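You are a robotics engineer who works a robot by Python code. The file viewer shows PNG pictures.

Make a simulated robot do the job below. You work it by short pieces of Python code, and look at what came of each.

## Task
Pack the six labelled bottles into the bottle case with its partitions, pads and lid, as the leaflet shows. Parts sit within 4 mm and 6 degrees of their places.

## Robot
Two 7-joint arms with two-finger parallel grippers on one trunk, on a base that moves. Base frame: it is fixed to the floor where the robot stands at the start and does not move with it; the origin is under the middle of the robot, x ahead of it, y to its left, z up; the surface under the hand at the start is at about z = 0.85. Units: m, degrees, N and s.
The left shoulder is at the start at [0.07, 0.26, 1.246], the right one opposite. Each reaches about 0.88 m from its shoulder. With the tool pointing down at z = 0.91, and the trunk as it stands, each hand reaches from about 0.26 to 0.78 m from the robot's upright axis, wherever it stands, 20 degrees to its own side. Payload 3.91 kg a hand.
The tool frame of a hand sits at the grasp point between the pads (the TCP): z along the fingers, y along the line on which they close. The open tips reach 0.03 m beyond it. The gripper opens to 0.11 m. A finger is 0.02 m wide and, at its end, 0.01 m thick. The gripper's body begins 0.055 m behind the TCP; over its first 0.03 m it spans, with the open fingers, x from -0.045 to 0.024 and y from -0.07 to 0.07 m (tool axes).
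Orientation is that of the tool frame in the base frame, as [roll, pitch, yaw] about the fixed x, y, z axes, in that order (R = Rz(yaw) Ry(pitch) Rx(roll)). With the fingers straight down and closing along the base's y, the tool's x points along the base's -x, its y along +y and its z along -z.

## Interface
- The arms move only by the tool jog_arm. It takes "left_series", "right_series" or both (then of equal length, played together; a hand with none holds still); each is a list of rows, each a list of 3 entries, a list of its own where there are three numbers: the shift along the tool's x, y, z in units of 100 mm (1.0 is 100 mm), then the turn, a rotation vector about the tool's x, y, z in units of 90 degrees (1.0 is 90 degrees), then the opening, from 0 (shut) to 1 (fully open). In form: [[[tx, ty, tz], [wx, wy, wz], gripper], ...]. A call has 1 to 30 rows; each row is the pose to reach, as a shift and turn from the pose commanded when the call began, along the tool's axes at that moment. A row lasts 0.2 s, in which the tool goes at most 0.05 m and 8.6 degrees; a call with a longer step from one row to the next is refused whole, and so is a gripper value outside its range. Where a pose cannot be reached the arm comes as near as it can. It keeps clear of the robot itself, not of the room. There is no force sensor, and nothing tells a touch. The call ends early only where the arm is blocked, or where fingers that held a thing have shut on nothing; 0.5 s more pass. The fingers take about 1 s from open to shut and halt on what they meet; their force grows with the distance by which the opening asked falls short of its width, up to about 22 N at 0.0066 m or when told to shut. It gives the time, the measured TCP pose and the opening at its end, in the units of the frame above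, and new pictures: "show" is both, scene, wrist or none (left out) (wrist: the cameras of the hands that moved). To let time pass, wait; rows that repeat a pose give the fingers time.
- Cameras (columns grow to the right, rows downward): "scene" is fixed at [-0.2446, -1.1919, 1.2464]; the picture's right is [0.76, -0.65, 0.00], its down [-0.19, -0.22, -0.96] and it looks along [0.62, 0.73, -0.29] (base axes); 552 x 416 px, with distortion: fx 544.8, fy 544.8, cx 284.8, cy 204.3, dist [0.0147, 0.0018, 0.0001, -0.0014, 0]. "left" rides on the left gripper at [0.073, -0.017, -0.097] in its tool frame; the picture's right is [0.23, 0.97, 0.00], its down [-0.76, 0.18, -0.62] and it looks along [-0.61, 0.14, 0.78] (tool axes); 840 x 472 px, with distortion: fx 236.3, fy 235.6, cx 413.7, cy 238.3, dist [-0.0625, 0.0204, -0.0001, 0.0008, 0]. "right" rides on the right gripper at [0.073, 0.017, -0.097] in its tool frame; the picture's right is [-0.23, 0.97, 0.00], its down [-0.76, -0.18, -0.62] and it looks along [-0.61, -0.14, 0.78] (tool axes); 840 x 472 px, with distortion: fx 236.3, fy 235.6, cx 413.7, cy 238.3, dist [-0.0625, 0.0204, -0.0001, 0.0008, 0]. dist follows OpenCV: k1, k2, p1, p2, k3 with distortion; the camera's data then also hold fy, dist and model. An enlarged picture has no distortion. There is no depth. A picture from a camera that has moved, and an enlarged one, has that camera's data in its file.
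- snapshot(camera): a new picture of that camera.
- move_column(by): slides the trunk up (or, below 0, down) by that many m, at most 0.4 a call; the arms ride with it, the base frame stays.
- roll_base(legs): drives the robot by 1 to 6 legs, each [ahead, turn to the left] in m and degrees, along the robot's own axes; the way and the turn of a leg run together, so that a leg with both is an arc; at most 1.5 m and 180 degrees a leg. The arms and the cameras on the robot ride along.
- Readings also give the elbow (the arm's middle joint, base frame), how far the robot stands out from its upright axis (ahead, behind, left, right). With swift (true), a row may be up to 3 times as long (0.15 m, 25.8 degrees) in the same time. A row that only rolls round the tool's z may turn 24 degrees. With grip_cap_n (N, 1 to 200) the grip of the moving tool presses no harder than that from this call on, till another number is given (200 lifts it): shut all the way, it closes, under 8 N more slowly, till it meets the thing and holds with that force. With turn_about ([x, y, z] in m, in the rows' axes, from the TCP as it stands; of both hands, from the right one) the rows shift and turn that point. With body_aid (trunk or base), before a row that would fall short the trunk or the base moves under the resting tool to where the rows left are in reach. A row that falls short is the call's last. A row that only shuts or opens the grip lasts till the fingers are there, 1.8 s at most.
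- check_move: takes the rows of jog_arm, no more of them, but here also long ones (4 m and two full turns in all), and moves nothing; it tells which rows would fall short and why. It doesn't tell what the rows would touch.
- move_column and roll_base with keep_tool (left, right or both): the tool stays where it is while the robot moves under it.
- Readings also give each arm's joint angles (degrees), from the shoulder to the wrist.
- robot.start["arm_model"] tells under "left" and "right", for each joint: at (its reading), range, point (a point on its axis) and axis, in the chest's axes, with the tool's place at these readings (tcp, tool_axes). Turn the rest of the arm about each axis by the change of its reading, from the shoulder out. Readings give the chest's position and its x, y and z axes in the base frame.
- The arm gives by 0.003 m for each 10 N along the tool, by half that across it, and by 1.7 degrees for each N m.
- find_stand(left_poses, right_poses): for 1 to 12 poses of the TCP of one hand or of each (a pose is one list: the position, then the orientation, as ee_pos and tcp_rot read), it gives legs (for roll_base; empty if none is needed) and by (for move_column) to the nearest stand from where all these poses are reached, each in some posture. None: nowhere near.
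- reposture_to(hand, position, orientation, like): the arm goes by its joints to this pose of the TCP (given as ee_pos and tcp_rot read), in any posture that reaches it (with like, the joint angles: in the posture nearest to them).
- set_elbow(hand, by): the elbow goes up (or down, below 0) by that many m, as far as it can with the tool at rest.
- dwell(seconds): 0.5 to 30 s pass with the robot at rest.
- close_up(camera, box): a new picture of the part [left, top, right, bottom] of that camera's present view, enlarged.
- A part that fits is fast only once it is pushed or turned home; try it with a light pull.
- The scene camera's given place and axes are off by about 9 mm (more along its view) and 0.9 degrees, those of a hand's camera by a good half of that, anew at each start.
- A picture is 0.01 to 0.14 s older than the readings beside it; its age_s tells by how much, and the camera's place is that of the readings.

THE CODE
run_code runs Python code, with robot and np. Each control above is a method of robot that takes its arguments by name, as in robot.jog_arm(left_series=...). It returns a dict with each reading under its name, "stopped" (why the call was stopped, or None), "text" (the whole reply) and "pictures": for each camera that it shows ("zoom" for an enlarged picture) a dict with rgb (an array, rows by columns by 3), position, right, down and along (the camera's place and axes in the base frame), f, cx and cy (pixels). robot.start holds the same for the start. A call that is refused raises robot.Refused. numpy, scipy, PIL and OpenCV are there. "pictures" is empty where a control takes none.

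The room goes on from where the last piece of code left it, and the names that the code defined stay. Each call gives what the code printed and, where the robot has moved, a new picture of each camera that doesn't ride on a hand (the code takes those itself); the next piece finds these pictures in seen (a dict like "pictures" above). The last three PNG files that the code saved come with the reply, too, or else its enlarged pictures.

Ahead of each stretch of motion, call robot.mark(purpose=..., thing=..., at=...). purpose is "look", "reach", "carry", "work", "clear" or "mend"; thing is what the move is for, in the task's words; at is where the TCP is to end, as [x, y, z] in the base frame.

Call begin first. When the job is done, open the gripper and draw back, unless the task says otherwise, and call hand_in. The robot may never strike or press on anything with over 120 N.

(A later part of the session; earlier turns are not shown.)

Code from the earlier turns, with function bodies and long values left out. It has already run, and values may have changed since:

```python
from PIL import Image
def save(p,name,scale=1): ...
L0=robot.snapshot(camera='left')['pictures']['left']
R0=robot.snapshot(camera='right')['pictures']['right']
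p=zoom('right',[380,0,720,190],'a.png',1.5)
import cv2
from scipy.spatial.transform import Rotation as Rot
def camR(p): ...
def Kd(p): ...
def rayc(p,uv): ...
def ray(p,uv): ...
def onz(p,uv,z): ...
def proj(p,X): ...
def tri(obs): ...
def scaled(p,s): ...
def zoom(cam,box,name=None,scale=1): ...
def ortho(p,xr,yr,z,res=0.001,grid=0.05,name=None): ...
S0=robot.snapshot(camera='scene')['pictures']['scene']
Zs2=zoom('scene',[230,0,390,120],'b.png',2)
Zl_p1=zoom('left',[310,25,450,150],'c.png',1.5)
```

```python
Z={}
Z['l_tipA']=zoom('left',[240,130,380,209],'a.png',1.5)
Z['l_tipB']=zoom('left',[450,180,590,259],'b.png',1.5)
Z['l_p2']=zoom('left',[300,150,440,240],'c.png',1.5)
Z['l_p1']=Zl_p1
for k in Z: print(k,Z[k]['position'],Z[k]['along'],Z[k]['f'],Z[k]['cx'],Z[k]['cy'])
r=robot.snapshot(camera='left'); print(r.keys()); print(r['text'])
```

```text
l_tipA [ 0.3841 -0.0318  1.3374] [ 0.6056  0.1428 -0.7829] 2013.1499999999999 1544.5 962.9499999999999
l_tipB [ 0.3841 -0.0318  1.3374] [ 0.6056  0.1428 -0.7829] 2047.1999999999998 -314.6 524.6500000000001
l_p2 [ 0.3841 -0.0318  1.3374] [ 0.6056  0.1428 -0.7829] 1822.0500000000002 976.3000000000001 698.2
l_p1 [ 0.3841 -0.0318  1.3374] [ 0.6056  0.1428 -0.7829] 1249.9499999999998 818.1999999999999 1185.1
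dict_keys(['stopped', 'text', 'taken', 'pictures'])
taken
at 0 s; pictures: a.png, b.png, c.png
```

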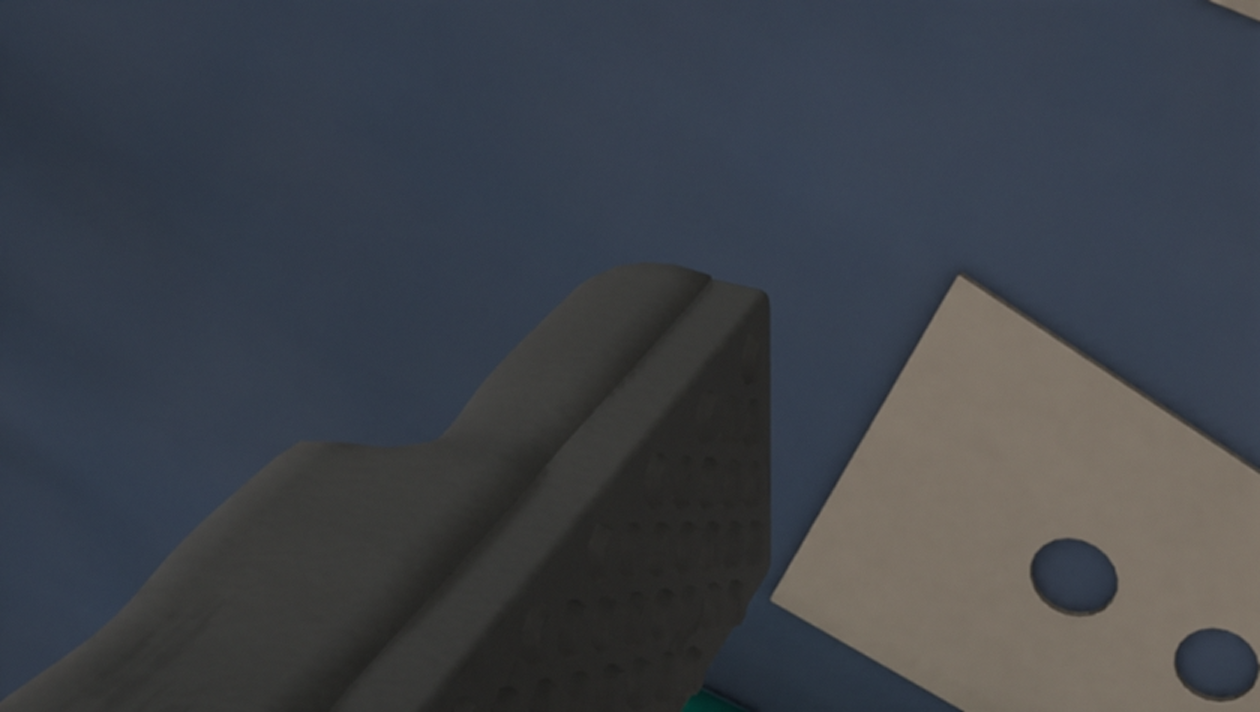

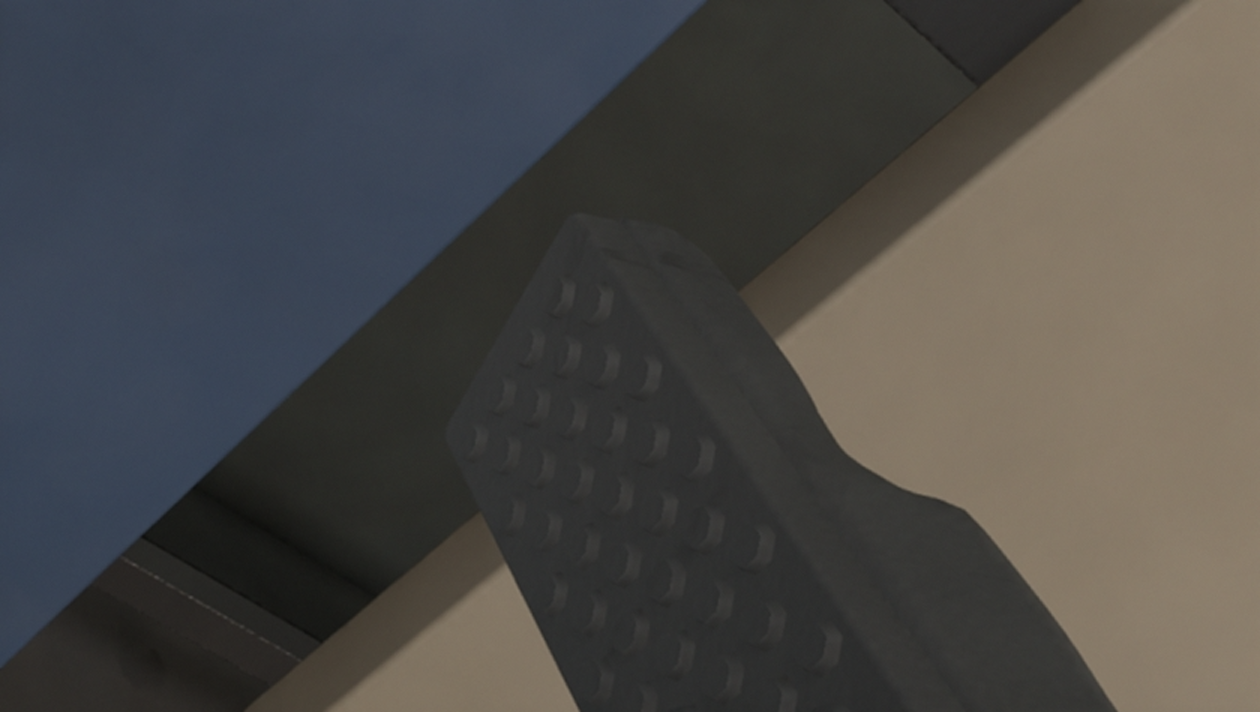

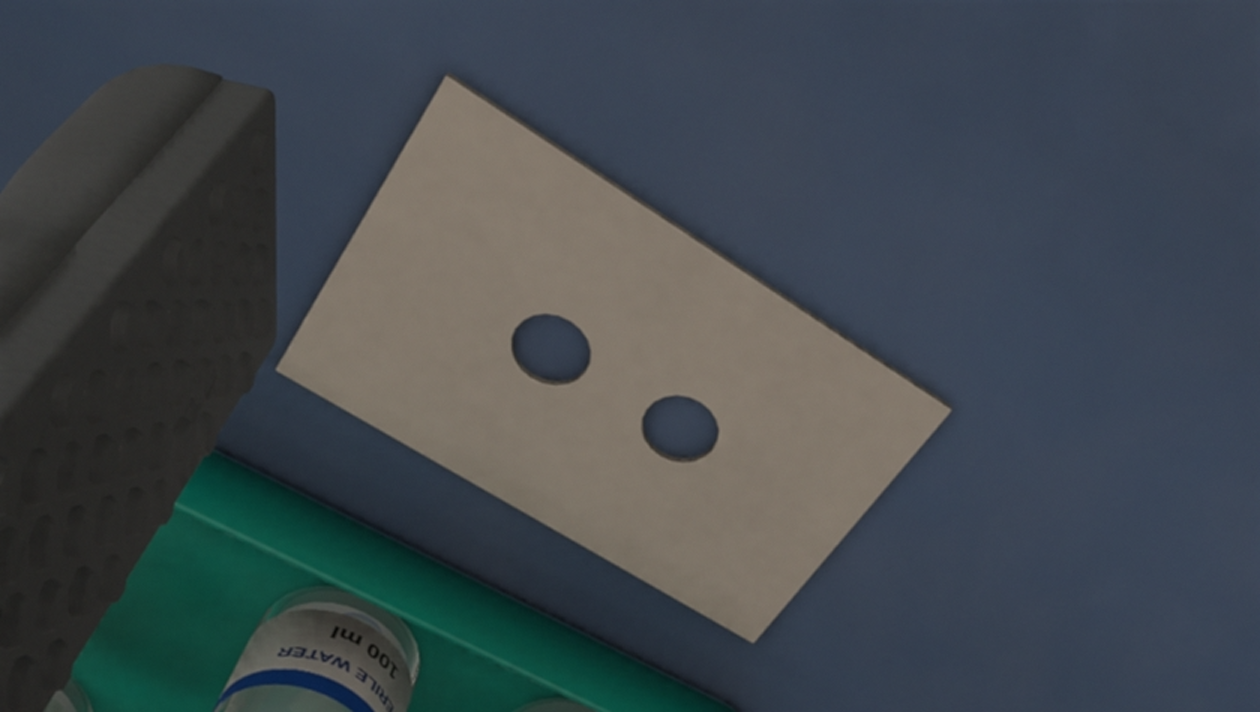

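```python
Z['r_tipA']=zoom('right',[245,190,385,269],'a.png',1.5)
Z['r_tipB']=zoom('right',[390,150,560,255],'b.png',1.5)
Z['r_p2']=zoom('right',[540,155,730,325],'c.png',1.5)
```

```text
at 0 s; pictures: a.png, b.png, c.png
```

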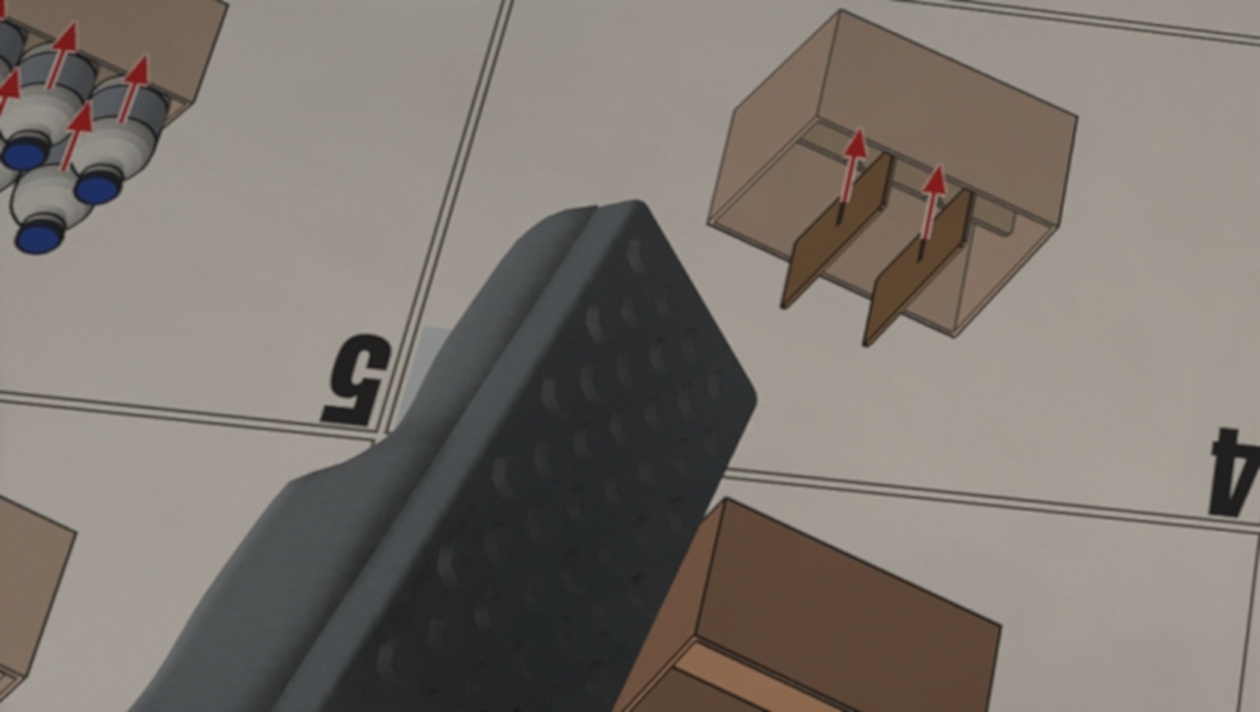

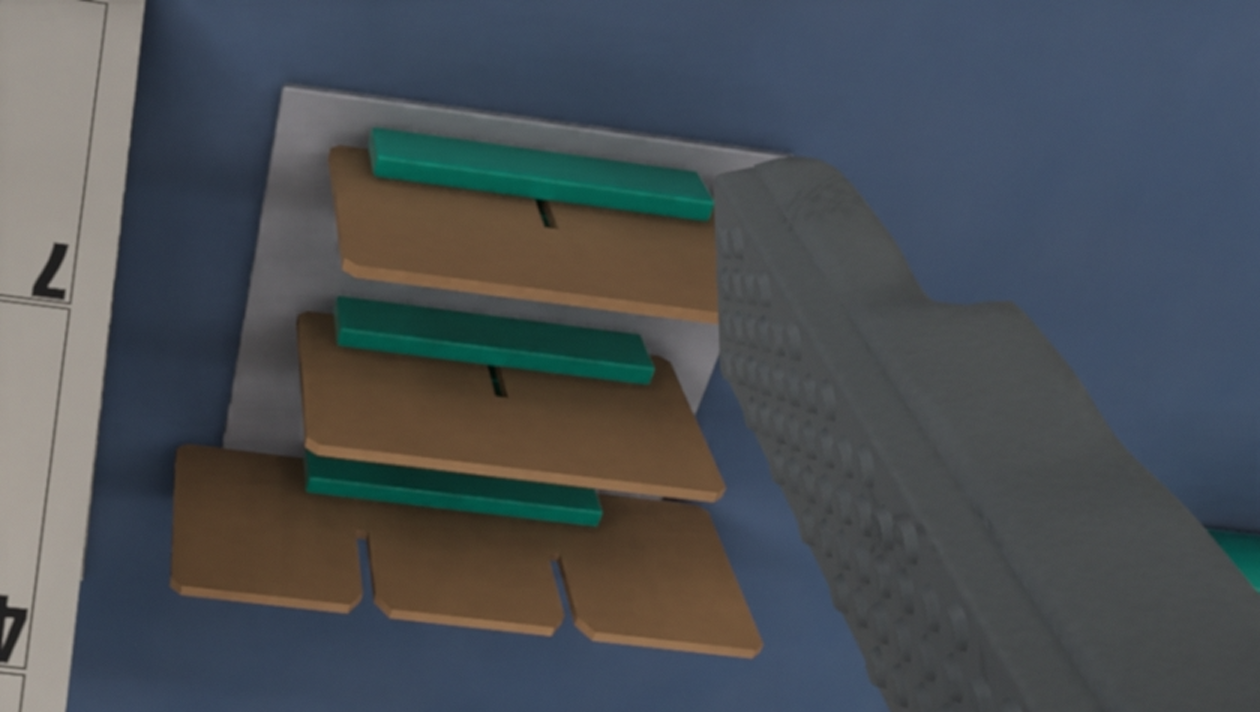

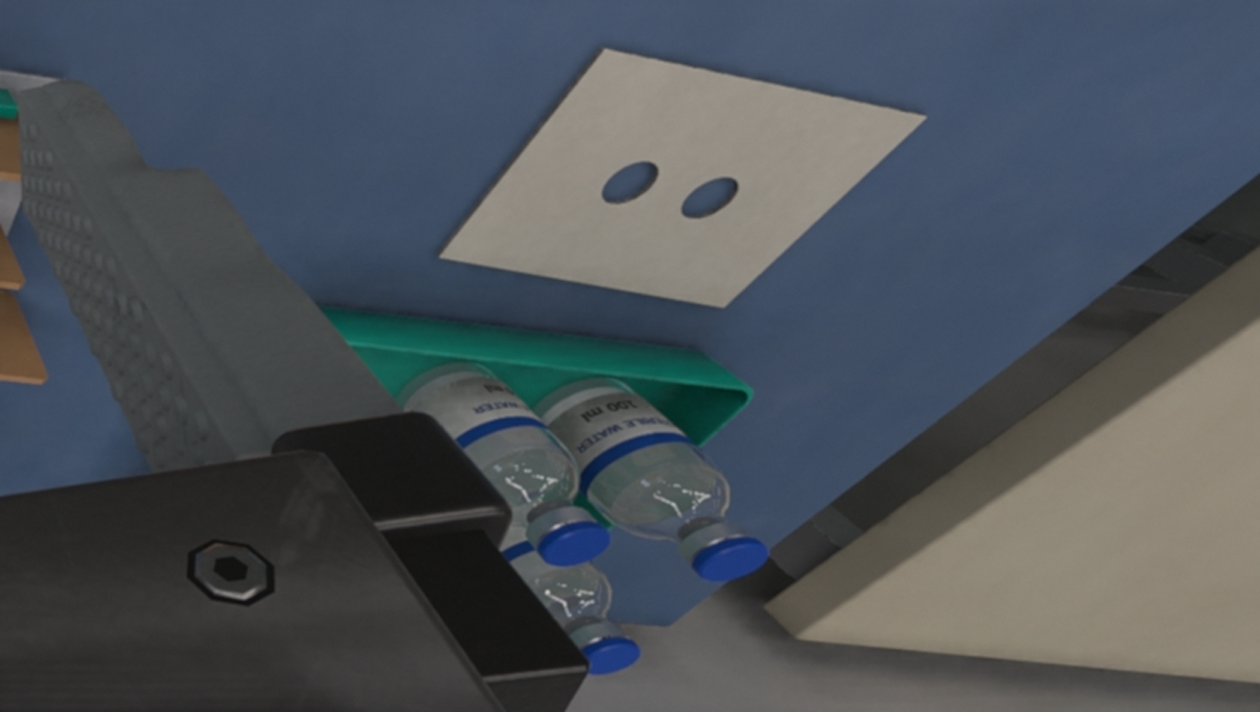

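```python
Z['r_case']=zoom('right',[380,0,830,190],'a.png',1.5)
Z['l_rack']=zoom('left',[80,20,280,190],'b.png',1.5)
Z['s_case']=zoom('scene',[165,150,325,280],None,2)
Z['s_lid']=zoom('scene',[295,275,495,416],None,2)
Z['s_H']=zoom('scene',[200,245,400,345],None,2)
Z['s_bot']=zoom('scene',[285,120,395,250],None,2)
Z['r_lid']=zoom('right',[0,0,360,200],None,1.5)
Z['r_case2']=zoom('right',[380,0,720,190],None,1.5)
Z['l_wide']=zoom('left',[60,0,460,290],None,1.5)
Z['s_rh']=Zs2
Z['s_lh']=zoom('scene',[140,0,232,69],'c.png',2)
```

```text
at 0 s; pictures: a.png, b.png, c.png
```

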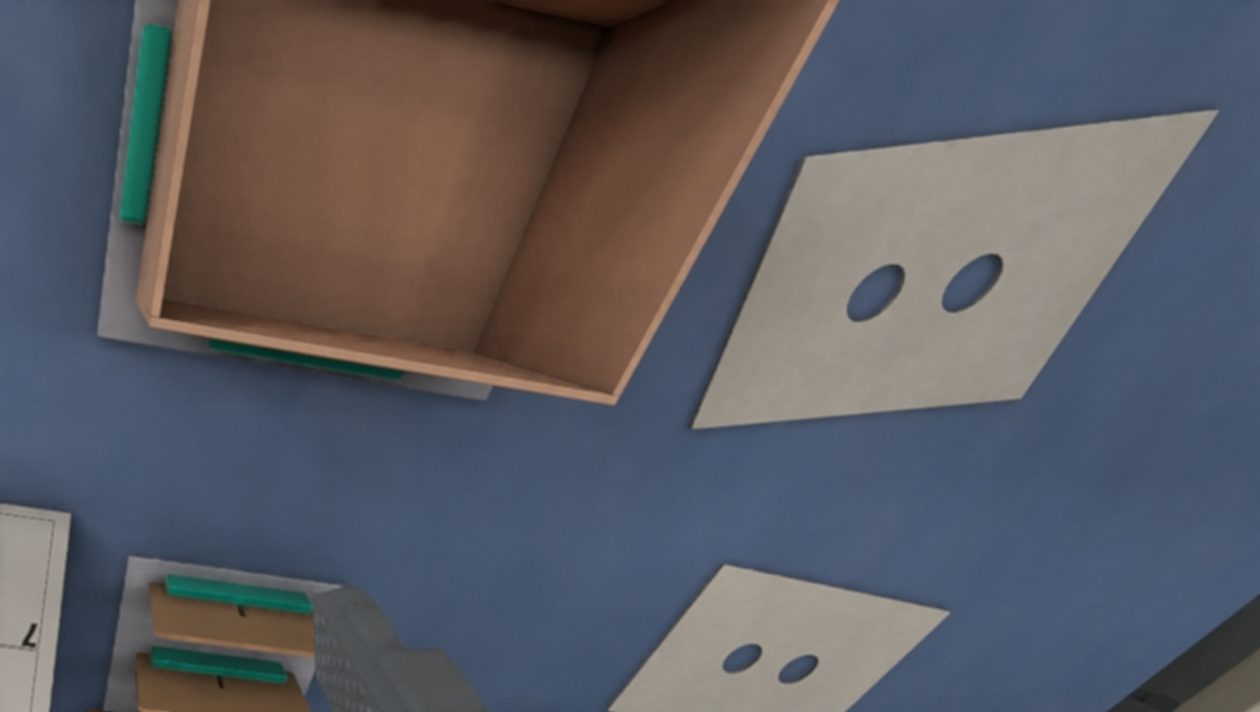

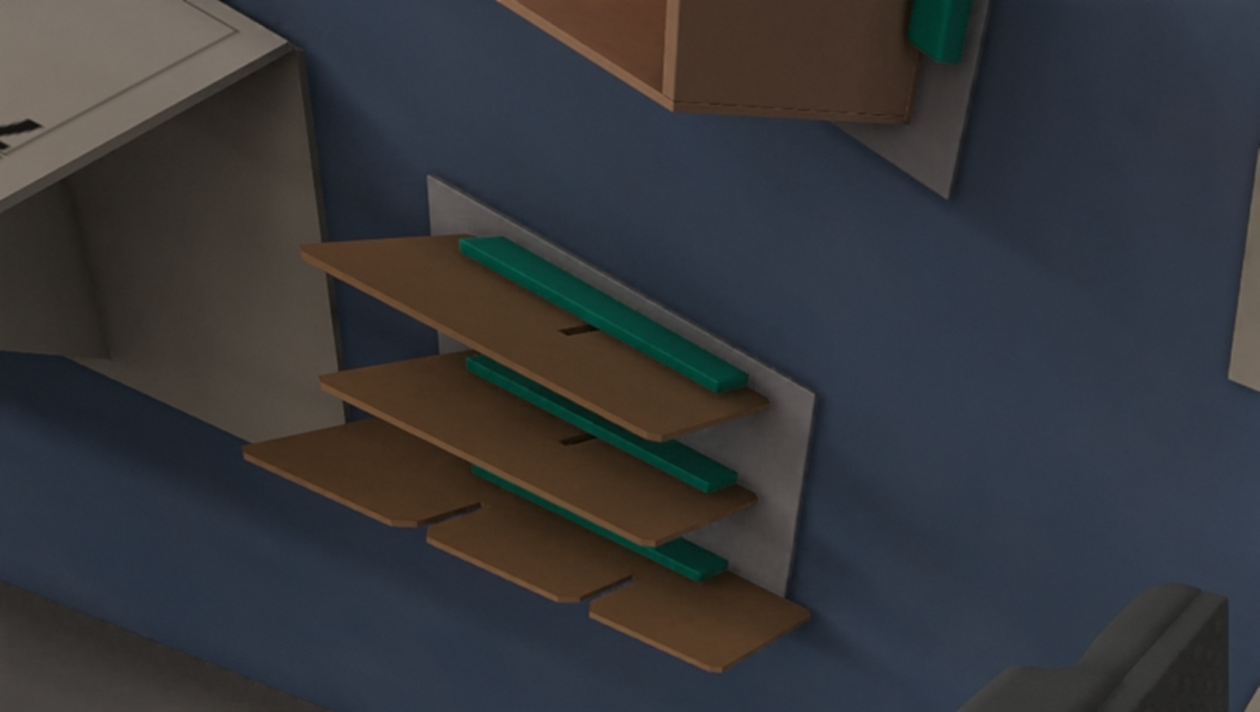

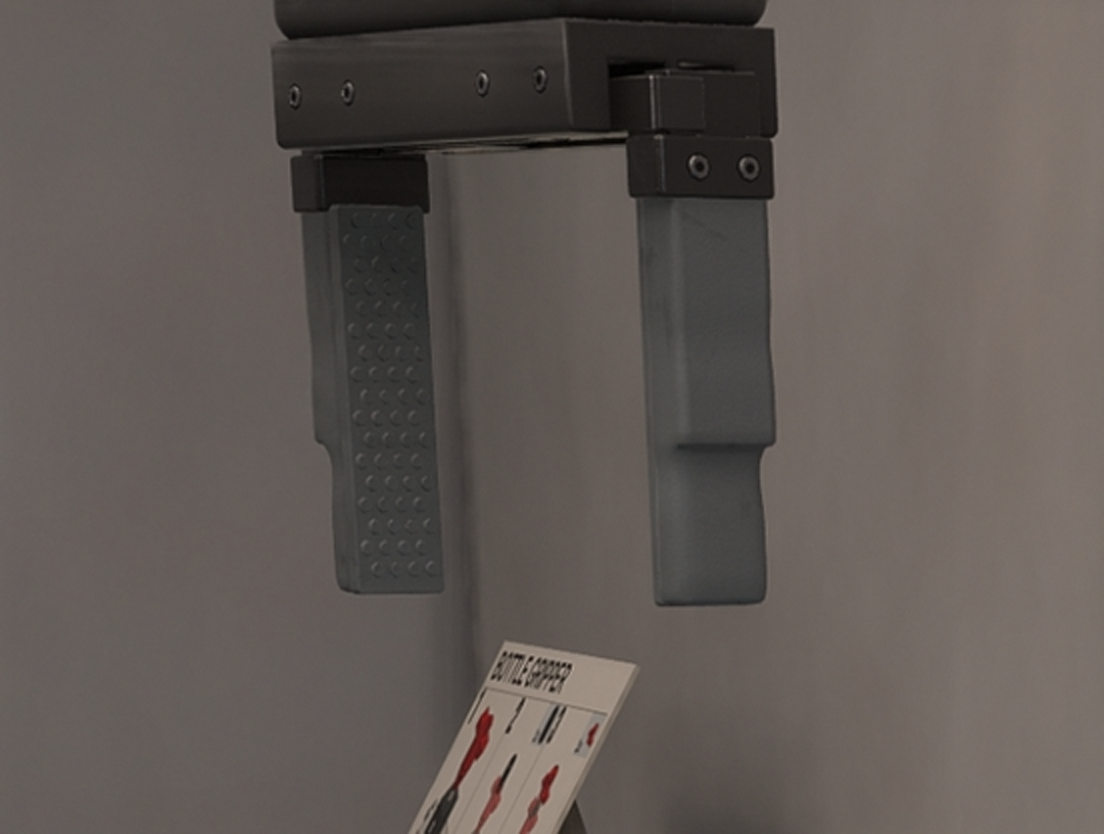

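```python
from scipy.optimize import least_squares
def RT(rpy): return Rot.from_euler('xyz',rpy,degrees=True).as_matrix()
def Rz(a): return Rot.from_euler('z',a,degrees=True).as_matrix()
PAR={}; PRI={}; OBS=[]
def par(n,v,s):
    PAR[n]=np.atleast_1d(np.array(v,float)).copy(); PRI[n]=(PAR[n].copy(),np.broadcast_to(np.array(s,float),PAR[n].shape).copy())
par('m_left',np.zeros(6),[.004]*3+[.006]*3); par('m_right',np.zeros(6),[.004]*3+[.006]*3); par('m_scene',np.zeros(6),[.008,.008,.015]+[.015]*3)
STOP=[0]; LAST=[robot.start]
def tag(p,cam):
    p['cam']=cam; p['stop']='n_%s_%d'%(cam,STOP[0])
    if cam!='scene':
        p['tcp']=np.array(LAST[0][cam+'_ee_pos']); p['w']=LAST[0][cam+'_gripper_width']
    return p
for k,p in Z.items(): tag(p,{'l':'left','r':'right','s':'scene'}[k[0]])
# nominal mounts, from the start's readings
for h,p in (('left',L0),('right',R0)):
    R=RT(robot.start[h+'_tcp_rot']); t=np.array(robot.start[h+'_ee_pos'])
    print(h,R.T@(p['position']-t)); print((R.T@camR(p)).T)
```

```text
left [ 0.0734 -0.0171 -0.0983]
[[ 0.2284  0.9736  0.0003]
 [-0.7634  0.1793 -0.6206]
 [-0.6042  0.1415  0.7842]]
right [ 0.0727  0.0181 -0.098 ]
[[-0.2264  0.974  -0.0006]
 [-0.7619 -0.1775 -0.6229]
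 [-0.6068 -0.1406  0.7823]]
at 0 s; pictures: none, as the robot has not moved
```

```python
def orth(M):
    u,s,vt=np.linalg.svd(M); return u@vt
MNT={'left':(orth(np.array([[0.2274,0.9738,0],[-0.7626,0.1782,-0.6218],[-0.6055,0.1413,0.7832]]).T),np.array([0.073,-0.0174,-0.0973])),
     'right':(orth(np.array([[-0.2274,0.9738,0],[-0.7626,-0.1782,-0.6218],[-0.6055,-0.1413,0.7832]]).T),np.array([0.073,0.0174,-0.0973]))}
def tag(p,cam):
    p['cam']=cam; p['stop']='n_%s_%d'%(cam,STOP[0])
    if cam!='scene':
        Rm,tm=MNT[cam]; R1=camR(p)@Rm.T; R2=RT(LAST[0][cam+'_tcp_rot']); R=orth(R1*0.6+R2*0.4)
        t=0.5*(np.array(p['position'])-R@tm)+0.5*np.array(LAST[0][cam+'_ee_pos'])
        p['Rt']=R; p['tt']=t; p['w']=LAST[0][cam+'_gripper_width']
    return p
for k,p in Z.items(): tag(p,{'l':'left','r':'right','s':'scene'}[k[0]])
tag(L0,'left');tag(R0,'right');tag(S0,'scene')
def rv(v): return cv2.Rodrigues(np.array(v,float))[0]
def toolpose(p,P=None):
    P=P or PAR; n=P.get(p['stop'],np.zeros(6))
    return rv(n[3:])@p['Rt'], p['tt']+n[:3]
def C(p,P=None):
    P=P or PAR; m=P['m_'+p['cam']]; q=dict(p)
    if p['cam']=='scene': R=camR(p); t=np.array(p['position'])
    else:
        Rt,tt=toolpose(p,P); Rm,tm=MNT[p['cam']]; R=Rt@Rm; t=tt+Rt@tm
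    t=t+R@m[:3]; R=R@rv(m[3:])
    q['position']=t; q['right'],q['down'],q['along']=R.T
    return q
def ob(p,uv,fn,s=2.0,name=''):
    if isinstance(p,str): name=p+':'+name; p=Z[p]
    if p['cam']!='scene' and p['stop'] not in PAR: par(p['stop'],np.zeros(6),[.0004]*3+[.001]*3)
    OBS.append((p,np.array(uv,float),fn,s,name))
def loc(c,u,v,z):
    a=np.radians(c[2]); return np.array([c[0]+np.cos(a)*u-np.sin(a)*v,c[1]+np.sin(a)*u+np.cos(a)*v,z])
def solve(verbose=True,thr=2.5,obs=None,free=None):
    obs=OBS if obs is None else obs
    names=list(PAR) if free is None else free; sizes=[len(PAR[n]) for n in names]; idx=np.cumsum([0]+sizes)
    mu=np.concatenate([PRI[n][0] for n in names]); sg=np.concatenate([PRI[n][1] for n in names])
    def un(x):
        v=mu+x*sg; P=dict(PAR); P.update({n:v[idx[i]:idx[i+1]] for i,n in enumerate(names)}); return P
    def res(x):
        P=un(x); cache={}; out=[x]
        for p,uv,fn,s,nm in obs:
            if id(p) not in cache:
                q=C(p,P); cache[id(p)]=(q,np.array([q['right'],q['down'],q['along']]))
            q,M=cache[id(p)]; X=fn(P)
            if 'dist' in q: U=proj(q,X)
            else:
                Xc=(X.reshape(-1,3)-q['position'])@M.T; U=Xc[:,:2]/Xc[:,2:]*[q['f'],q.get('fy',q['f'])]+[q['cx'],q['cy']]
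            if len(U)==1: out.append((U[0]-uv)/s)
            else:
                d=U[1]-U[0]; n=np.array([-d[1],d[0]])/np.linalg.norm(d); out.append((uv.reshape(-1,2)-U[0])@n/s)
        return out
    x0=(np.concatenate([PAR[n] for n in names])-mu)/sg
    r=least_squares(lambda x:np.concatenate(res(x)),x0,loss='soft_l1',f_scale=2.0)
    PAR.update(un(r.x)); sd=np.sqrt(np.diag(np.linalg.inv(r.jac.T@r.jac)))*sg
    global SD; SD={n:sd[idx[i]:idx[i+1]] for i,n in enumerate(names)}
    o=res(r.x)
    print('rms',np.sqrt(np.mean(np.concatenate(o[1:])**2)))
    for e,oo in zip(o[1:],obs):
        if np.abs(e).max()>thr: print('  off',oo[4],oo[1].ravel(),e*oo[3])
    if verbose:
        for n in (names if verbose is True else verbose):
            if verbose is not True or not n.startswith('n_'): print(n,PAR[n],'+-',SD[n])
par('zt',0.85,0.01); par('padD',[0.166,0.11,0.044],0.01); par('padT',0.0025,0.0003)
par('p1',[0.455,-0.087,-8],[.05,.05,10]); par('p2',[0.67,-0.08,-24],[.05,.05,10])
par('case',[0.345,-0.35,-20],[.05,.05,10]); par('caseD',[0.176,0.12,0.12,0.003],[.02,.02,.03,.002]); par('plD',[0.21,0.155],.03); par('plT',0.003,0.0005)
def padc(n,su,sv): return lambda P: loc(P[n],su*P['padD'][1]/2,sv*P['padD'][0]/2,P['zt'][0]+P['padT'][0])
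def padh(n,sv): return lambda P: loc(P[n],0,sv*P['padD'][2]/2,P['zt'][0]+P['padT'][0])
def rim(su,sv,inner=0,top=1,n='case'): return lambda P: loc(P[n],su*(P['caseD'][1]/2-inner*P['caseD'][3]),sv*(P['caseD'][0]/2-inner*P['caseD'][3]),P['zt'][0]+P['plT'][0]+top*P['caseD'][2])
par('plate',[0.345,-0.35,-20],[.05,.05,10])
def plate(su,sv): return lambda P: loc(P['plate'],su*P['plD'][1]/2,sv*P['plD'][0]/2,P['zt'][0]+P['plT'][0])
par('tipD',[0.0098,0.0004,0.0298],[.0004,.0005,.0004])
def tip(p,sx,sy):
    def f(P):
        R,t=toolpose(p,P); return t+R@np.array([sx*P['tipD'][0],sy*(p['w']/2+P['tipD'][1]),P['tipD'][2]])
    return f
def free(n,X0=None):
    if n not in PAR: par(n,X0,0.2)
    return lambda P:P[n]
CO=[(-1,-1),(-1,1),(1,1),(1,-1)]
def obpad(k,n,cs,hs,s=1.5):
    for c,uv in zip(CO,cs):
        if uv is not None: ob(k,uv,padc(n,*c),s,n+str(c))
    for sv,uv in zip((-1,1),hs):
        if uv is not None: ob(k,uv,padh(n,sv),s,n+'h')
obpad('l_p1','p1',[(390,74),(920,331),(798,663),(337,476)],[(554,375.5),(683.5,433)])
obpad('r_case','p1',[(805,156),(1218,110),(1022,398),(693,429)],[(876,293),(972,283)])
obpad('l_p2','p2',[(446,75),(951,410),(753,643),(276,370)],[(551,349.5),(680,429)])
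obpad('r_p2','p2',[(604,49),(927,117),(724,307),(440,257)],[(630,183),(710,198)])
ob('s_case',(111,288),padc('p1',-1,1)); ob('s_case',(801,164),padc('p2',1,1)); ob('s_case',(918,260),padc('p2',1,-1))
for c,uv in {(-1,1):(262,138),(1,1):(615,109),(1,-1):(793,243),(-1,-1):(392,281)}.items(): ob('s_case',uv,rim(*c),name='rim')
ob('s_case',(404,692),rim(-1,-1,0,0)); ob('s_case',(792,638),rim(1,-1,0,0))
for c,uv in {(-1,1):(218,489),(-1,-1):(361,727),(1,-1):(866,655)}.items(): ob('s_case',uv,plate(*c),name='plate')
ob('r_case2',(192,321),rim(1,-1)); ob('r_case2',(777,418),rim(1,1)); ob('r_case2',(207,309),rim(1,-1,1)); ob('r_case2',(773,404),rim(1,1,1))
ob('r_case2',(127,332),plate(1,-1)); ob('r_case2',(615,413),plate(1,1))
ob('l_rack',(673,111),rim(1,1)); ob('l_rack',(663,93),rim(1,1,1)); ob('l_rack',(909,124),rim(1,1,0,0)); ob('l_rack',(948,198),plate(1,1))
ob('l_rack',(428,176),free('rk1',[0.5,-0.5,0.853])); ob('r_tipB',(283,87),free('rk1'))
ob('l_rack',(813,395),free('rk2',[0.55,-0.37,0.853])); ob('s_bot',(375,629),free('rk2'))
for k,sx,sy,uv in [('l_tipA',1,-1,(769,292)),('l_tipA',-1,-1,(770,572)),('l_tipB',1,1,(573,211)),('l_tipB',-1,1,(444,432)),
                   ('r_tipA',1,-1,(640,198)),('r_tipA',-1,-1,(759,399)),('r_tipB',1,1,(713,177)),('r_tipB',-1,1,(720,365))]:
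    ob(k,uv,tip(Z[k],sx,sy),4,'tip')
for k,h,sx,sy,uv in [('s_rh','r_tipA',1,1,(421,715)),('s_rh','r_tipA',-1,1,(481,711)),('s_rh','r_tipA',1,-1,(734,757)),
                   ('s_lh','l_tipA',1,1,(360,594)),('s_lh','l_tipA',-1,1,(443,592)),('s_lh','l_tipA',1,-1,(654,604))]:
    ob(k,uv,tip(Z[h],sx,sy),2.5,'tip')
solve()
```

```text
rms 0.43626216506737603
m_left [-0.0044  0.0035  0.0084 -0.0019  0.0035  0.0004] +- [0.0004 0.0004 0.0007 0.0023 0.0025 0.0016]
m_right [ 0.0084 -0.001  -0.0041 -0.0046 -0.0031 -0.0014] +- [0.0004 0.0004 0.0008 0.002  0.0018 0.0015]
m_scene [-0.0044  0.0035  0.004  -0.0044  0.0054  0.0026] +- [0.0022 0.0015 0.0037 0.0013 0.002  0.0013]
zt [0.8509] +- [0.0013]
padD [0.1665 0.1087 0.0439] +- [0.0005 0.0004 0.0004]
padT [0.0024] +- [0.0003]
p1 [ 0.462  -0.083  -8.0861] +- [0.0008 0.0008 0.1281]
p2 [  0.6756  -0.0753 -23.8921] +- [0.0013 0.0009 0.1367]
case [  0.3568  -0.3541 -20.9466] +- [0.0006 0.0006 0.1388]
caseD [0.1744 0.117  0.1221 0.003 ] +- [0.0007 0.0007 0.0006 0.0003]
plD [0.209  0.1506] +- [0.0011 0.0009]
plT [0.0032] +- [0.0004]
plate [  0.3563  -0.3544 -20.911 ] +- [0.0007 0.0007 0.177 ]
tipD [0.0097 0.0007 0.0298] +- [0.0001 0.0003 0.0004]
rk1 [ 0.504  -0.4856  0.8535] +- [0.0011 0.0008 0.0022]
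rk2 [ 0.5541 -0.3564  0.8537] +- [0.0011 0.001  0.0014]
at 0 s; pictures: none, as the robot has not moved
```

```python
for h in ('left','right'): PRI['m_'+h][1][:3]=0.007
solve(verbose=['zt','case','p1'])
zt=PAR['zt'][0]
def lortho(p,c,ur,vr,z,res=0.0002,grid=0.01,name=None):
    us=np.arange(ur[1],ur[0],-res); vs=np.arange(vr[1],vr[0],-res)
    U,V=np.meshgrid(us,vs,indexing='ij'); a=np.radians(c[2])
    X=c[0]+np.cos(a)*U-np.sin(a)*V; Y=c[1]+np.sin(a)*U+np.cos(a)*V
    uv=proj(C(p),np.c_[X.ravel(),Y.ravel(),np.full(X.size,z)]).astype(np.float32).reshape(len(us),len(vs),2)
    im=cv2.remap(p['rgb'],uv[...,0],uv[...,1],cv2.INTER_CUBIC)
    if grid:
        for u in np.arange(np.ceil(ur[0]/grid)*grid,ur[1],grid):
            r=int(round((ur[1]-u)/res)); cv2.putText(im,'%.0f'%(u*1000),(2,r+4),0,0.4,(255,255,0),1)
            for v in np.arange(np.ceil(vr[0]/grid)*grid,vr[1],grid):
                cv2.circle(im,(int(round((vr[1]-v)/res)),r),1,(255,255,0),-1)
        for v in np.arange(np.ceil(vr[0]/grid)*grid,vr[1],grid):
            cv2.putText(im,'%.0f'%(v*1000),(int(round((vr[1]-v)/res))-10,12),0,0.4,(255,255,0),1)
    if name: Image.fromarray(im).save(name)
    return im
im=lortho(Z['l_p1'],PAR['p1'],(-.025,.025),(-.045,.045),zt+.0025,0.0001,0)
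m=(im[...,2].astype(int)-im[...,0]>-3).astype(np.uint8)
for cn in cv2.findContours(m,cv2.RETR_EXTERNAL,cv2.CHAIN_APPROX_NONE)[0]:
    if len(cn)>100: print(cv2.fitEllipse(cn))
lortho(Z['l_p1'],PAR['p1'],(-.025,.025),(-.045,.045),zt+.0025,0.0001,0.005,'a.png')
def T(*a):
    X,e=tri([(C(Z[k] if isinstance(k,str) else k),uv) for k,uv in zip(a[::2],a[1::2])]); return X,e
def tolocal(X,c=None):
    c=PAR['case'] if c is None else c
    X=np.array(X,float); return (X-[c[0],c[1],0])@Rz(c[2])
for nm,a in dict(s1_top_m=('l_rack',(302,254),'r_tipB',(355,272),'s_bot',(570,525)),s1_top_p=('l_rack',(655,438),'s_bot',(440,444)),
   s1_slot=('l_rack',(562,331),'r_tipB',(551,227),'s_bot',(494,586)),
   s2_top_m=('l_rack',(321,385),'r_tipB',(317,450)),s2_top_p=('l_rack',(646,543),'r_tipB',(716,496),'s_bot',(573,430)),
   s2_slot=('l_rack',(563,442),'r_tipB',(501,396),'s_bot',(631,570)),
   L_top_m=('l_rack',(244,455),'r_tipB',(181,592)),L_top_p=('l_rack',(712,669),'r_tipB',(753,654),'s_bot',(664,398)),
   L_slot_m=('l_rack',(479,506),'r_tipB',(363,533)),L_slot_p=('l_rack',(633,576),'r_tipB',(555,556)),
   L_bot_p=('l_rack',(808,614),'r_tipB',(707,508))).items():
    X,e=T(*a); print(nm,X,tolocal(X),e)
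print('caps',T('r_p2',(730,560),'s_bot',(373,117)),T('r_p2',(575,544),'s_bot',(449,150),'l_wide',(779,640)),T('r_p2',(610,656),'s_bot',(540,106)))
for uv in [(97,238),(545,156),(1015,543),(472,677)]: print('lid',[onz(C(Z['s_lid']),uv,z)[0] for z in (zt+.036,zt+.04)])
print(T('s_lid',(545,156),'r_lid',(704,346)),T('s_lid',(1015,543),'r_lid',(191,271)))
print([onz(C(Z['s_lid']),uv,zt)[0] for uv in [(94,365),(468,832),(996,690)]])
```

```text
rms 0.43511590351781726
zt [0.8509] +- [0.0013]
case [  0.3568  -0.3541 -20.9494] +- [0.0006 0.0006 0.1388]
p1 [ 0.462  -0.083  -8.0868] +- [0.0008 0.0008 0.1281]
((669.2379150390625, 249.6442413330078), (221.8107147216797, 222.7971954345703), 161.0394287109375)
((231.10235595703125, 249.4166259765625), (222.35264587402344, 223.43821716308594), 106.52279663085938)
s1_top_m [ 0.5237 -0.4746  0.9244] [ 0.199  -0.0529  0.9244] [0.0004, 0.0004, 0.0002]
s1_top_p [ 0.5631 -0.3765  0.9224] [0.2006 0.0528 0.9224] [0.0007, 0.0007]
s1_slot [ 0.5409 -0.4255  0.889 ] [ 0.1975 -0.0009  0.889 ] [0.0003, 0.0002, 0.0002]
s2_top_m [ 0.5706 -0.4928  0.9238] [ 0.2492 -0.053   0.9238] [0.0002, 0.0002]
s2_top_p [ 0.609  -0.3949  0.9229] [0.2501 0.0521 0.9229] [0.0004, 0.0003, 0.0006]
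s2_slot [ 0.5875 -0.4434  0.8889] [ 0.2474 -0.0008  0.8889] [0.0004, 0.0002, 0.0002]
L_top_m [ 0.6067 -0.5371  0.9243] [ 0.2988 -0.0815  0.9243] [0.0004, 0.0004]
L_top_p [ 0.6656 -0.3865  0.9231] [0.3    0.0802 0.9231] [0.0002, 0.0002, 0.0]
L_slot_m [ 0.6234 -0.4877  0.8919] [ 0.2968 -0.0295  0.8919] [0.0005, 0.0005]
L_slot_p [ 0.644  -0.4344  0.8911] [0.2969 0.0278 0.8911] [0.0002, 0.0002]
L_bot_p [ 0.6633 -0.3835  0.8579] [0.2967 0.0821 0.8579] [0.0005, 0.0005]
caps (array([ 0.8157, -0.0787,  0.9639]), [0.0001, 0.0001]) (array([ 0.7899, -0.1518,  0.9622]), [0.0005, 0.0008, 0.0004]) (array([ 0.8934, -0.1055,  0.9631]), [0.0004, 0.0004])
lid [array([ 0.2129, -0.7133,  0.8869]), array([ 0.2078, -0.7187,  0.8909])]
lid [array([ 0.3303, -0.7574,  0.8869]), array([ 0.3238, -0.7622,  0.8909])]
lid [array([ 0.2651, -0.9284,  0.8869]), array([ 0.2594, -0.9313,  0.8909])]
lid [array([ 0.1477, -0.8843,  0.8869]), array([ 0.1433, -0.8877,  0.8909])]
(array([ 0.3325, -0.7553,  0.8852]), [0.0004, 0.0004]) (array([ 0.2674, -0.9269,  0.8849]), [0.0004, 0.0004])
[array([ 0.2139, -0.712 ,  0.8509]), array([ 0.1495, -0.8842,  0.8509]), array([ 0.2662, -0.9276,  0.8509])]
at 0 s; pictures: a.png
```

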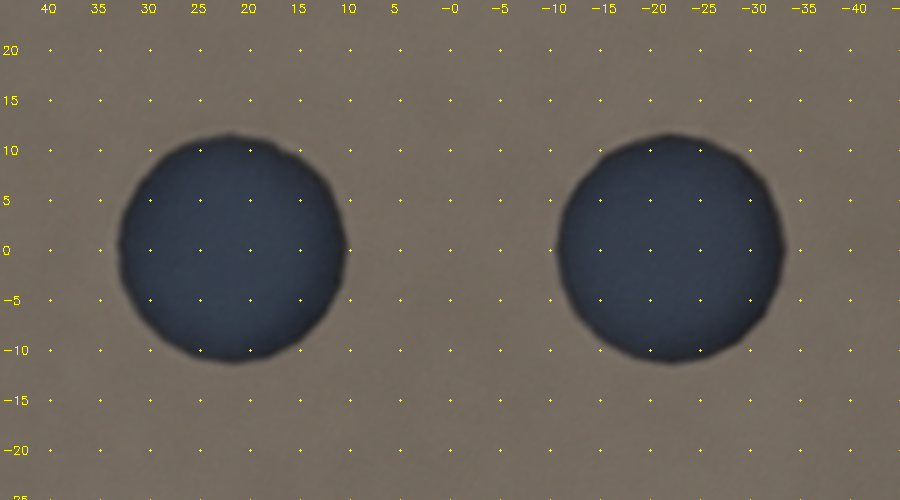

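```python
AM=robot.start['arm_model']
def fk(h,q,allp=False):
    m=AM[h]; R=np.eye(3); t=np.zeros(3); pts=[];axs=[]
    for i in range(7):
        a=np.array(m['axis'][i]);a=a/np.linalg.norm(a); p=np.array(m['point'][i])
        pts.append(R@p+t); axs.append(R@a)
        Ri=rv(a*np.radians(q[i]-m['at'][i])); t=R@(p-Ri@p)+t; R=R@Ri
    Rt=R@orth(np.array(m['tool_axes']).T); tt=R@np.array(m['tcp'])+t
    return (Rt,tt,np.array(pts),np.array(axs)) if allp else (Rt,tt)
def down(yaw): return Rz(yaw)@np.diag([-1.,1,-1])
def rpy(R): return [float(x) for x in Rot.from_matrix(R).as_euler('xyz',degrees=True)]
CMD={h:(down(0),toolpose(Z[k])[1].copy()) for h,k in (('left','l_p1'),('right','r_p2'))}
GR={'left':1.0,'right':1.0}
def row(h,R,t,g,ref=None):
    R0_,t0=ref or CMD[h]
    return [[float(x) for x in R0_.T@(np.array(t)-t0)/0.1],[float(x) for x in Rot.from_matrix(R0_.T@R).as_rotvec()/(np.pi/2)],float(np.clip(g,0,1))]
capz=0.963
BOT=[onz(C(Z['s_bot']),uv,capz)[0] for uv in [(373,116),(449,149),(552,190),(540,105),(623,136),(713,172)]]
print(np.array(BOT)); print(tolocal(np.array(BOT)))
cy=PAR['case'][2]
def cl(u,v,z): return loc(PAR['case'],u,v,z)
def hypo(h,base,seq):
    Rb=Rz(base[2]); tb=np.array([base[0],base[1],base[3] if len(base)>3 else 0])
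    rows=[row(h,Rb.T@down(y),Rb.T@(np.array(t)-tb),0.4) for t,y in seq]
    return robot.check_move(**{h+'_series':rows})
p1=PAR['p1'];p2=PAR['p2']
seqL1=[(loc(p1,0,0,0.95),p1[2]),(loc(p1,0,0,0.881),p1[2]),(loc(p1,0,0,1.03),p1[2]),(cl(0,0,1.03),cy),(cl(0,0,0.887),cy),(cl(0,0,1.04),cy)]
def seqB(i,u,v): 
    b=BOT[i]; return [(b+[0,0,.08],cy),(b+[0,0,.015],cy),(b+[0,0,.15],cy),(cl(u,v,1.11),cy),(cl(u,v,.985),cy),(cl(u,v,1.04),cy)]
def seqR(s): return [(cl(.3,0,1.02),cy+s*90),(cl(.3,0,.935),cy+s*90),(cl(.3,0,1.07),cy+s*90),(cl(0,0,1.07),cy+s*90),(cl(0,0,.94),cy+s*90),(cl(0,0,1.03),cy+s*90),(cl(.2,0,1.03),cy+s*90),(cl(.2,0,.935),cy+s*90),(cl(.2,0,1.07),cy+s*90),(cl(0,.028,1.07),cy),(cl(0,.028,.94),cy)]
base=[0.13,-0.06,-35]
r=hypo('left',base,seqL1+seqB(5,.028,-.057)); print(r.keys()); print(r['text'])
for s in (1,-1): print(s,hypo('right',base,seqR(s))['text'])
```

```text
[[ 0.8208 -0.0733  0.963 ]
 [ 0.7913 -0.1508  0.963 ]
 [ 0.7609 -0.2396  0.963 ]
 [ 0.8967 -0.1029  0.963 ]
 [ 0.8687 -0.179   0.963 ]
 [ 0.8373 -0.2574  0.963 ]]
[[0.3329 0.4282 0.963 ]
 [0.333  0.3452 0.963 ]
 [0.3364 0.2514 0.963 ]
 [0.4144 0.4277 0.963 ]
 [0.4155 0.3466 0.963 ]
 [0.4142 0.2622 0.963 ]]
dict_keys(['stopped', 'text', 'left hand would fall short', 'pictures'])
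left hand would fall short: row 1, 2, 3, 4, 7, 8, 9, 10, 11, 12 (row 1: joint 3, 4 at its end (1 is at the shoulder); short by 0.069 m and 4.0 degrees; no clear posture reaches the last pose from here; it does with the tool turned by [-15.0, -4.0, 0.0] degrees about the base axes; with body_aid the robot looks for a place from which the rows are in reach)
1 right hand would fall short: row 1, 2, 3, 4, 5, 6, 7, 8, 9, 10, 11 (row 1: joint 1, 2, 5 at its end (1 is at the shoulder); short by 0.257 m and 51.0 degrees; another posture of the arm reaches the last pose; with body_aid the robot looks for a place from which the rows are in reach)
-1 right hand would fall short: row 1, 2, 3, 4, 5, 6, 7, 8, 9, 10, 11 (row 1: joint 5, 7 at its end (1 is at the shoulder); short by 0.353 m and 51.0 degrees; another posture of the arm reaches the last pose; with body_aid the robot looks for a place from which the rows are in reach)
at 0 s; pictures: scene
```

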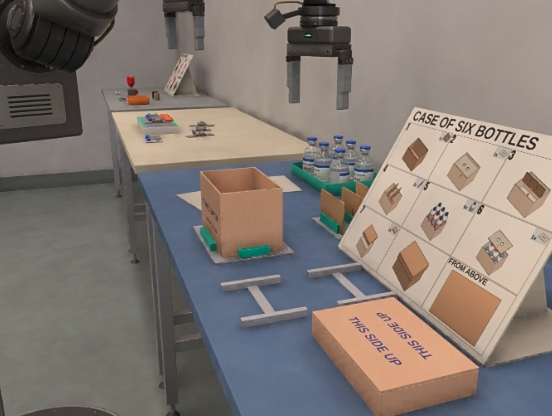

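```python
def mk(h):
    m=AM[h]; A=np.array(m['axis']);A=A/np.linalg.norm(A,axis=1)[:,None]
    return A,np.array(m['point']),np.array(m['at']),np.array(m['range']),orth(np.array(m['tool_axes']).T),np.array(m['tcp'])
MK={h:mk(h) for h in AM}
def fkb(h,Q):
    A,Pn,at,rg,Rt0,t0=MK[h]; N=len(Q); R=np.tile(np.eye(3),(N,1,1)); t=np.zeros((N,3)); pts=[];axs=[]
    for i in range(7):
        pts.append(R@Pn[i]+t); axs.append(R@A[i])
        th=np.radians(Q[:,i]-at[i]); a=A[i]; K=np.array([[0,-a[2],a[1]],[a[2],0,-a[0]],[-a[1],a[0],0]])
        Ri=np.eye(3)+np.sin(th)[:,None,None]*K+(1-np.cos(th))[:,None,None]*(K@K)
        t=np.einsum('nij,nj->ni',R,Pn[i]-Ri@Pn[i])+t; R=R@Ri
    return R@Rt0,R@t0+t,np.stack(pts,1),np.stack(axs,1)
def ikb(h,R,t,Q,it=40):
    rg=MK[h][3]; Q=np.array(Q,float).reshape(-1,7).copy()
    for k in range(it):
        Rc,tc,pts,axs=fkb(h,Q)
        e=np.c_[t-tc,0.3*Rot.from_matrix(R@Rc.transpose(0,2,1)).as_rotvec()]
        if k==it-1: break
        J=np.concatenate([np.cross(axs,tc[:,None]-pts),0.3*axs],2).transpose(0,2,1)
        for rep in range(2):
            dq=np.degrees((J.transpose(0,2,1)@np.linalg.solve(J@J.transpose(0,2,1)+1e-4*np.eye(6),e[...,None]))[...,0])
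            blk=((Q<=rg[:,0])&(dq<0))|((Q>=rg[:,1])&(dq>0)); J=J*(~blk)[:,None,:]
        dq*=np.minimum(1,25/np.maximum(np.abs(dq).max(1),1e-9))[:,None]
        Q=np.clip(Q+dq,rg[:,0],rg[:,1])
    return Q,np.linalg.norm(e,axis=1),pts
rng=np.random.default_rng(0)
def margin(h,Q): rg=MK[h][3]; return np.minimum(Q-rg[:,0],rg[:,1]-Q)
def allik(h,R,t,N=200):
    rg=MK[h][3]; Q,e,pts=ikb(h,R,t,rng.uniform(rg[:,0],rg[:,1],(N,7)))
    ok=e<5e-4; return Q[ok],pts[ok]
# best joint margin (joints 1-6) for tool down; left arm; branch A: j2<90, branch B: j2>90; z relative to chest
for dz in (-0.37,-0.27,-0.14,-0.04):
    print('dz',dz)
    for x in (0.7,0.62,0.54,0.46,0.38,0.3):
        s='%.2f '%x
        for y in (0.55,0.45,0.35,0.25,0.15,0.05,-0.05,-0.15,-0.25):
            Q,pts=allik('left',down(0),np.array([x,y,dz]),120)
            o=[]
            for msk in ((Q[:,1]<90)&(Q[:,5]>0),(Q[:,1]>90)&(Q[:,5]>0),Q[:,5]<0):
                o.append('%2d'%margin('left',Q[msk])[:,:6].min(1).max() if msk.any() else ' -')
            s+=' | '+' '.join(o)
        print(s)
```

```text
dz -0.37
0.70  |  -  -  - |  -  - 25 |  -  - 24 |  4  - 25 |  -  - 19 |  -  -  7 |  -  -  - |  -  -  - |  -  -  -
0.62  | 16  - 23 | 16  -  5 | 21  -  6 | 21  -  7 | 21  -  6 | 16  -  6 |  -  -  2 |  -  -  - |  -  -  -
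0.54  | 20  -  2 | 20  -  7 | 21  - 12 | 20  - 15 | 24  - 11 | 23  - 10 | 10  -  4 |  -  -  - |  -  -  -
0.46  | 25  3  7 | 16  1 22 |  -  - 18 |  -  - 22 |  -  -  - | 20  -  - | 10  -  - |  -  -  - |  -  -  -
0.38  | 18 11 19 |  -  - 19 |  -  - 18 |  -  -  - |  -  -  3 |  -  -  1 |  7  - 12 |  -  -  - |  -  -  -
0.30  |  -  - 27 |  -  - 13 |  -  -  4 |  -  -  1 |  -  -  5 |  -  - 10 |  -  -  7 |  -  -  - |  -  -  -
dz -0.27
0.70  |  -  -  - |  -  - 18 |  6  -  9 | 11  -  6 |  3  - 13 |  -  -  9 |  -  -  - |  -  -  - |  -  -  -
0.62  | 12  -  0 | 20  -  - | 18  -  - | 18  -  - | 20  -  - | 17  -  - |  0  -  0 |  -  -  - |  -  -  -
0.54  | 11  7  - |  9  6  - | 16  0  - | 19  -  - | 21  -  - | 12  -  - |  6  -  - |  -  -  - |  -  -  -
0.46  | 27 16  - | 19 14  - | 17  6  - | 20  -  - |  6  -  - | 22  -  - | 13  -  - |  -  -  - |  -  -  -
0.38  | 29 29  - | 11 18  - |  -  -  9 |  -  -  - |  -  - 11 | 21  -  - | 13  -  - |  -  -  - |  -  -  -
0.30  | 20 20  - |  -  -  5 |  -  -  - |  -  -  - |  -  -  - |  -  -  7 |  1  -  - |  -  -  - |  -  -  -
dz -0.14
0.70  |  -  -  - |  -  -  2 |  -  -  0 |  -  -  0 |  -  -  4 |  -  -  5 |  -  -  - |  -  -  - |  -  -  -
0.62  |  9  -  - | 14  0  - | 10  -  - |  8  -  - | 16  -  - | 16  -  - |  -  -  - |  -  -  - |  -  -  -
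0.54  | 14 12  - |  9  8  - | 12  5  - | 16  -  - | 22  -  - | 11  -  - | 10  -  - |  -  -  - |  -  -  -
0.46  | 29 18  - | 15 15  - | 13 12  - | 15  3  - | 11  -  - | 27  -  - | 13  -  - |  -  -  - |  -  -  -
0.38  | 29 20  - | 17 17  - |  8  8  - |  0  0  - | 10  -  - | 20  -  - | 15  -  - |  1  -  - |  -  -  -
0.30  | 18 18  - |  4  3  - |  -  -  - |  -  -  - |  -  -  - |  6  -  - | 11  -  - |  -  -  - |  -  -  -
dz -0.04
0.70  |  -  -  - |  -  -  3 |  -  -  0 |  -  -  - |  -  -  0 |  -  -  2 |  -  -  - |  -  -  - |  -  -  -
0.62  |  -  0  - |  5  -  - |  5  -  - |  2  -  - | 12  -  - | 10  -  - |  -  -  - |  -  -  - |  -  -  -
0.54  | 12  4  - | 11  3  - | 10  0  - | 10  -  - | 17  -  - | 18  -  - |  7  -  - |  -  -  - |  -  -  -
0.46  | 28 10  - | 17 10  - | 11  5  - | 18  1  - |  1  -  - | 25  -  - | 14  -  - |  -  -  - |  -  -  -
0.38  | 25  9  - | 15 14  - |  7 11  - |  -  -  - | 16  -  - | 25  -  - | 18  -  - |  2  -  - |  -  -  -
0.30  | 24 10  - | 10 10  - |  1  1  - |  -  -  - |  2  -  - | 12  -  - | 18  -  - |  3  -  - |  -  -  -
at 0 s; pictures: none, as the robot has not moved
```

```python
import time
def short(r,h): return r.get(h+' hand would fall short',r['text'])
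def rel(base,seq):
    Rb=Rz(base[2]); tb=np.array([base[0],base[1],base[3] if len(base)>3 else 0])
    return [(Rb.T@(np.array(t)-tb),y-base[2]) for t,y in seq]
def chk(h,seq):
    r=robot.check_move(**{h+'_series':[row(h,down(y) if np.isscalar(y) else y,t,0.4) for t,y in seq]}); return r['text']
t0=time.time()
for hd in (0,-10,-20,-30):
  for dz in (0,-0.1):
    print(hd,dz,chk('left',rel([0,0,hd,dz],seqL1[:3]))[:150])
print(time.time()-t0)
# leaflet corners
print(tolocal(T('l_rack',(292,41),'s_bot',(540,808),'r_case',(70,514))[0]))
```

```text
0 0 every row is in reach
0 -0.1 every row is in reach
-10 0 every row is in reach
-10 -0.1 every row is in reach
-20 0 every row is in reach
-20 -0.1 every row is in reach
-30 0 every row is in reach
-30 -0.1 every row is in reach
0.6164264678955078
[ 0.1636 -0.1087  0.8549]
at 0 s; pictures: scene
```

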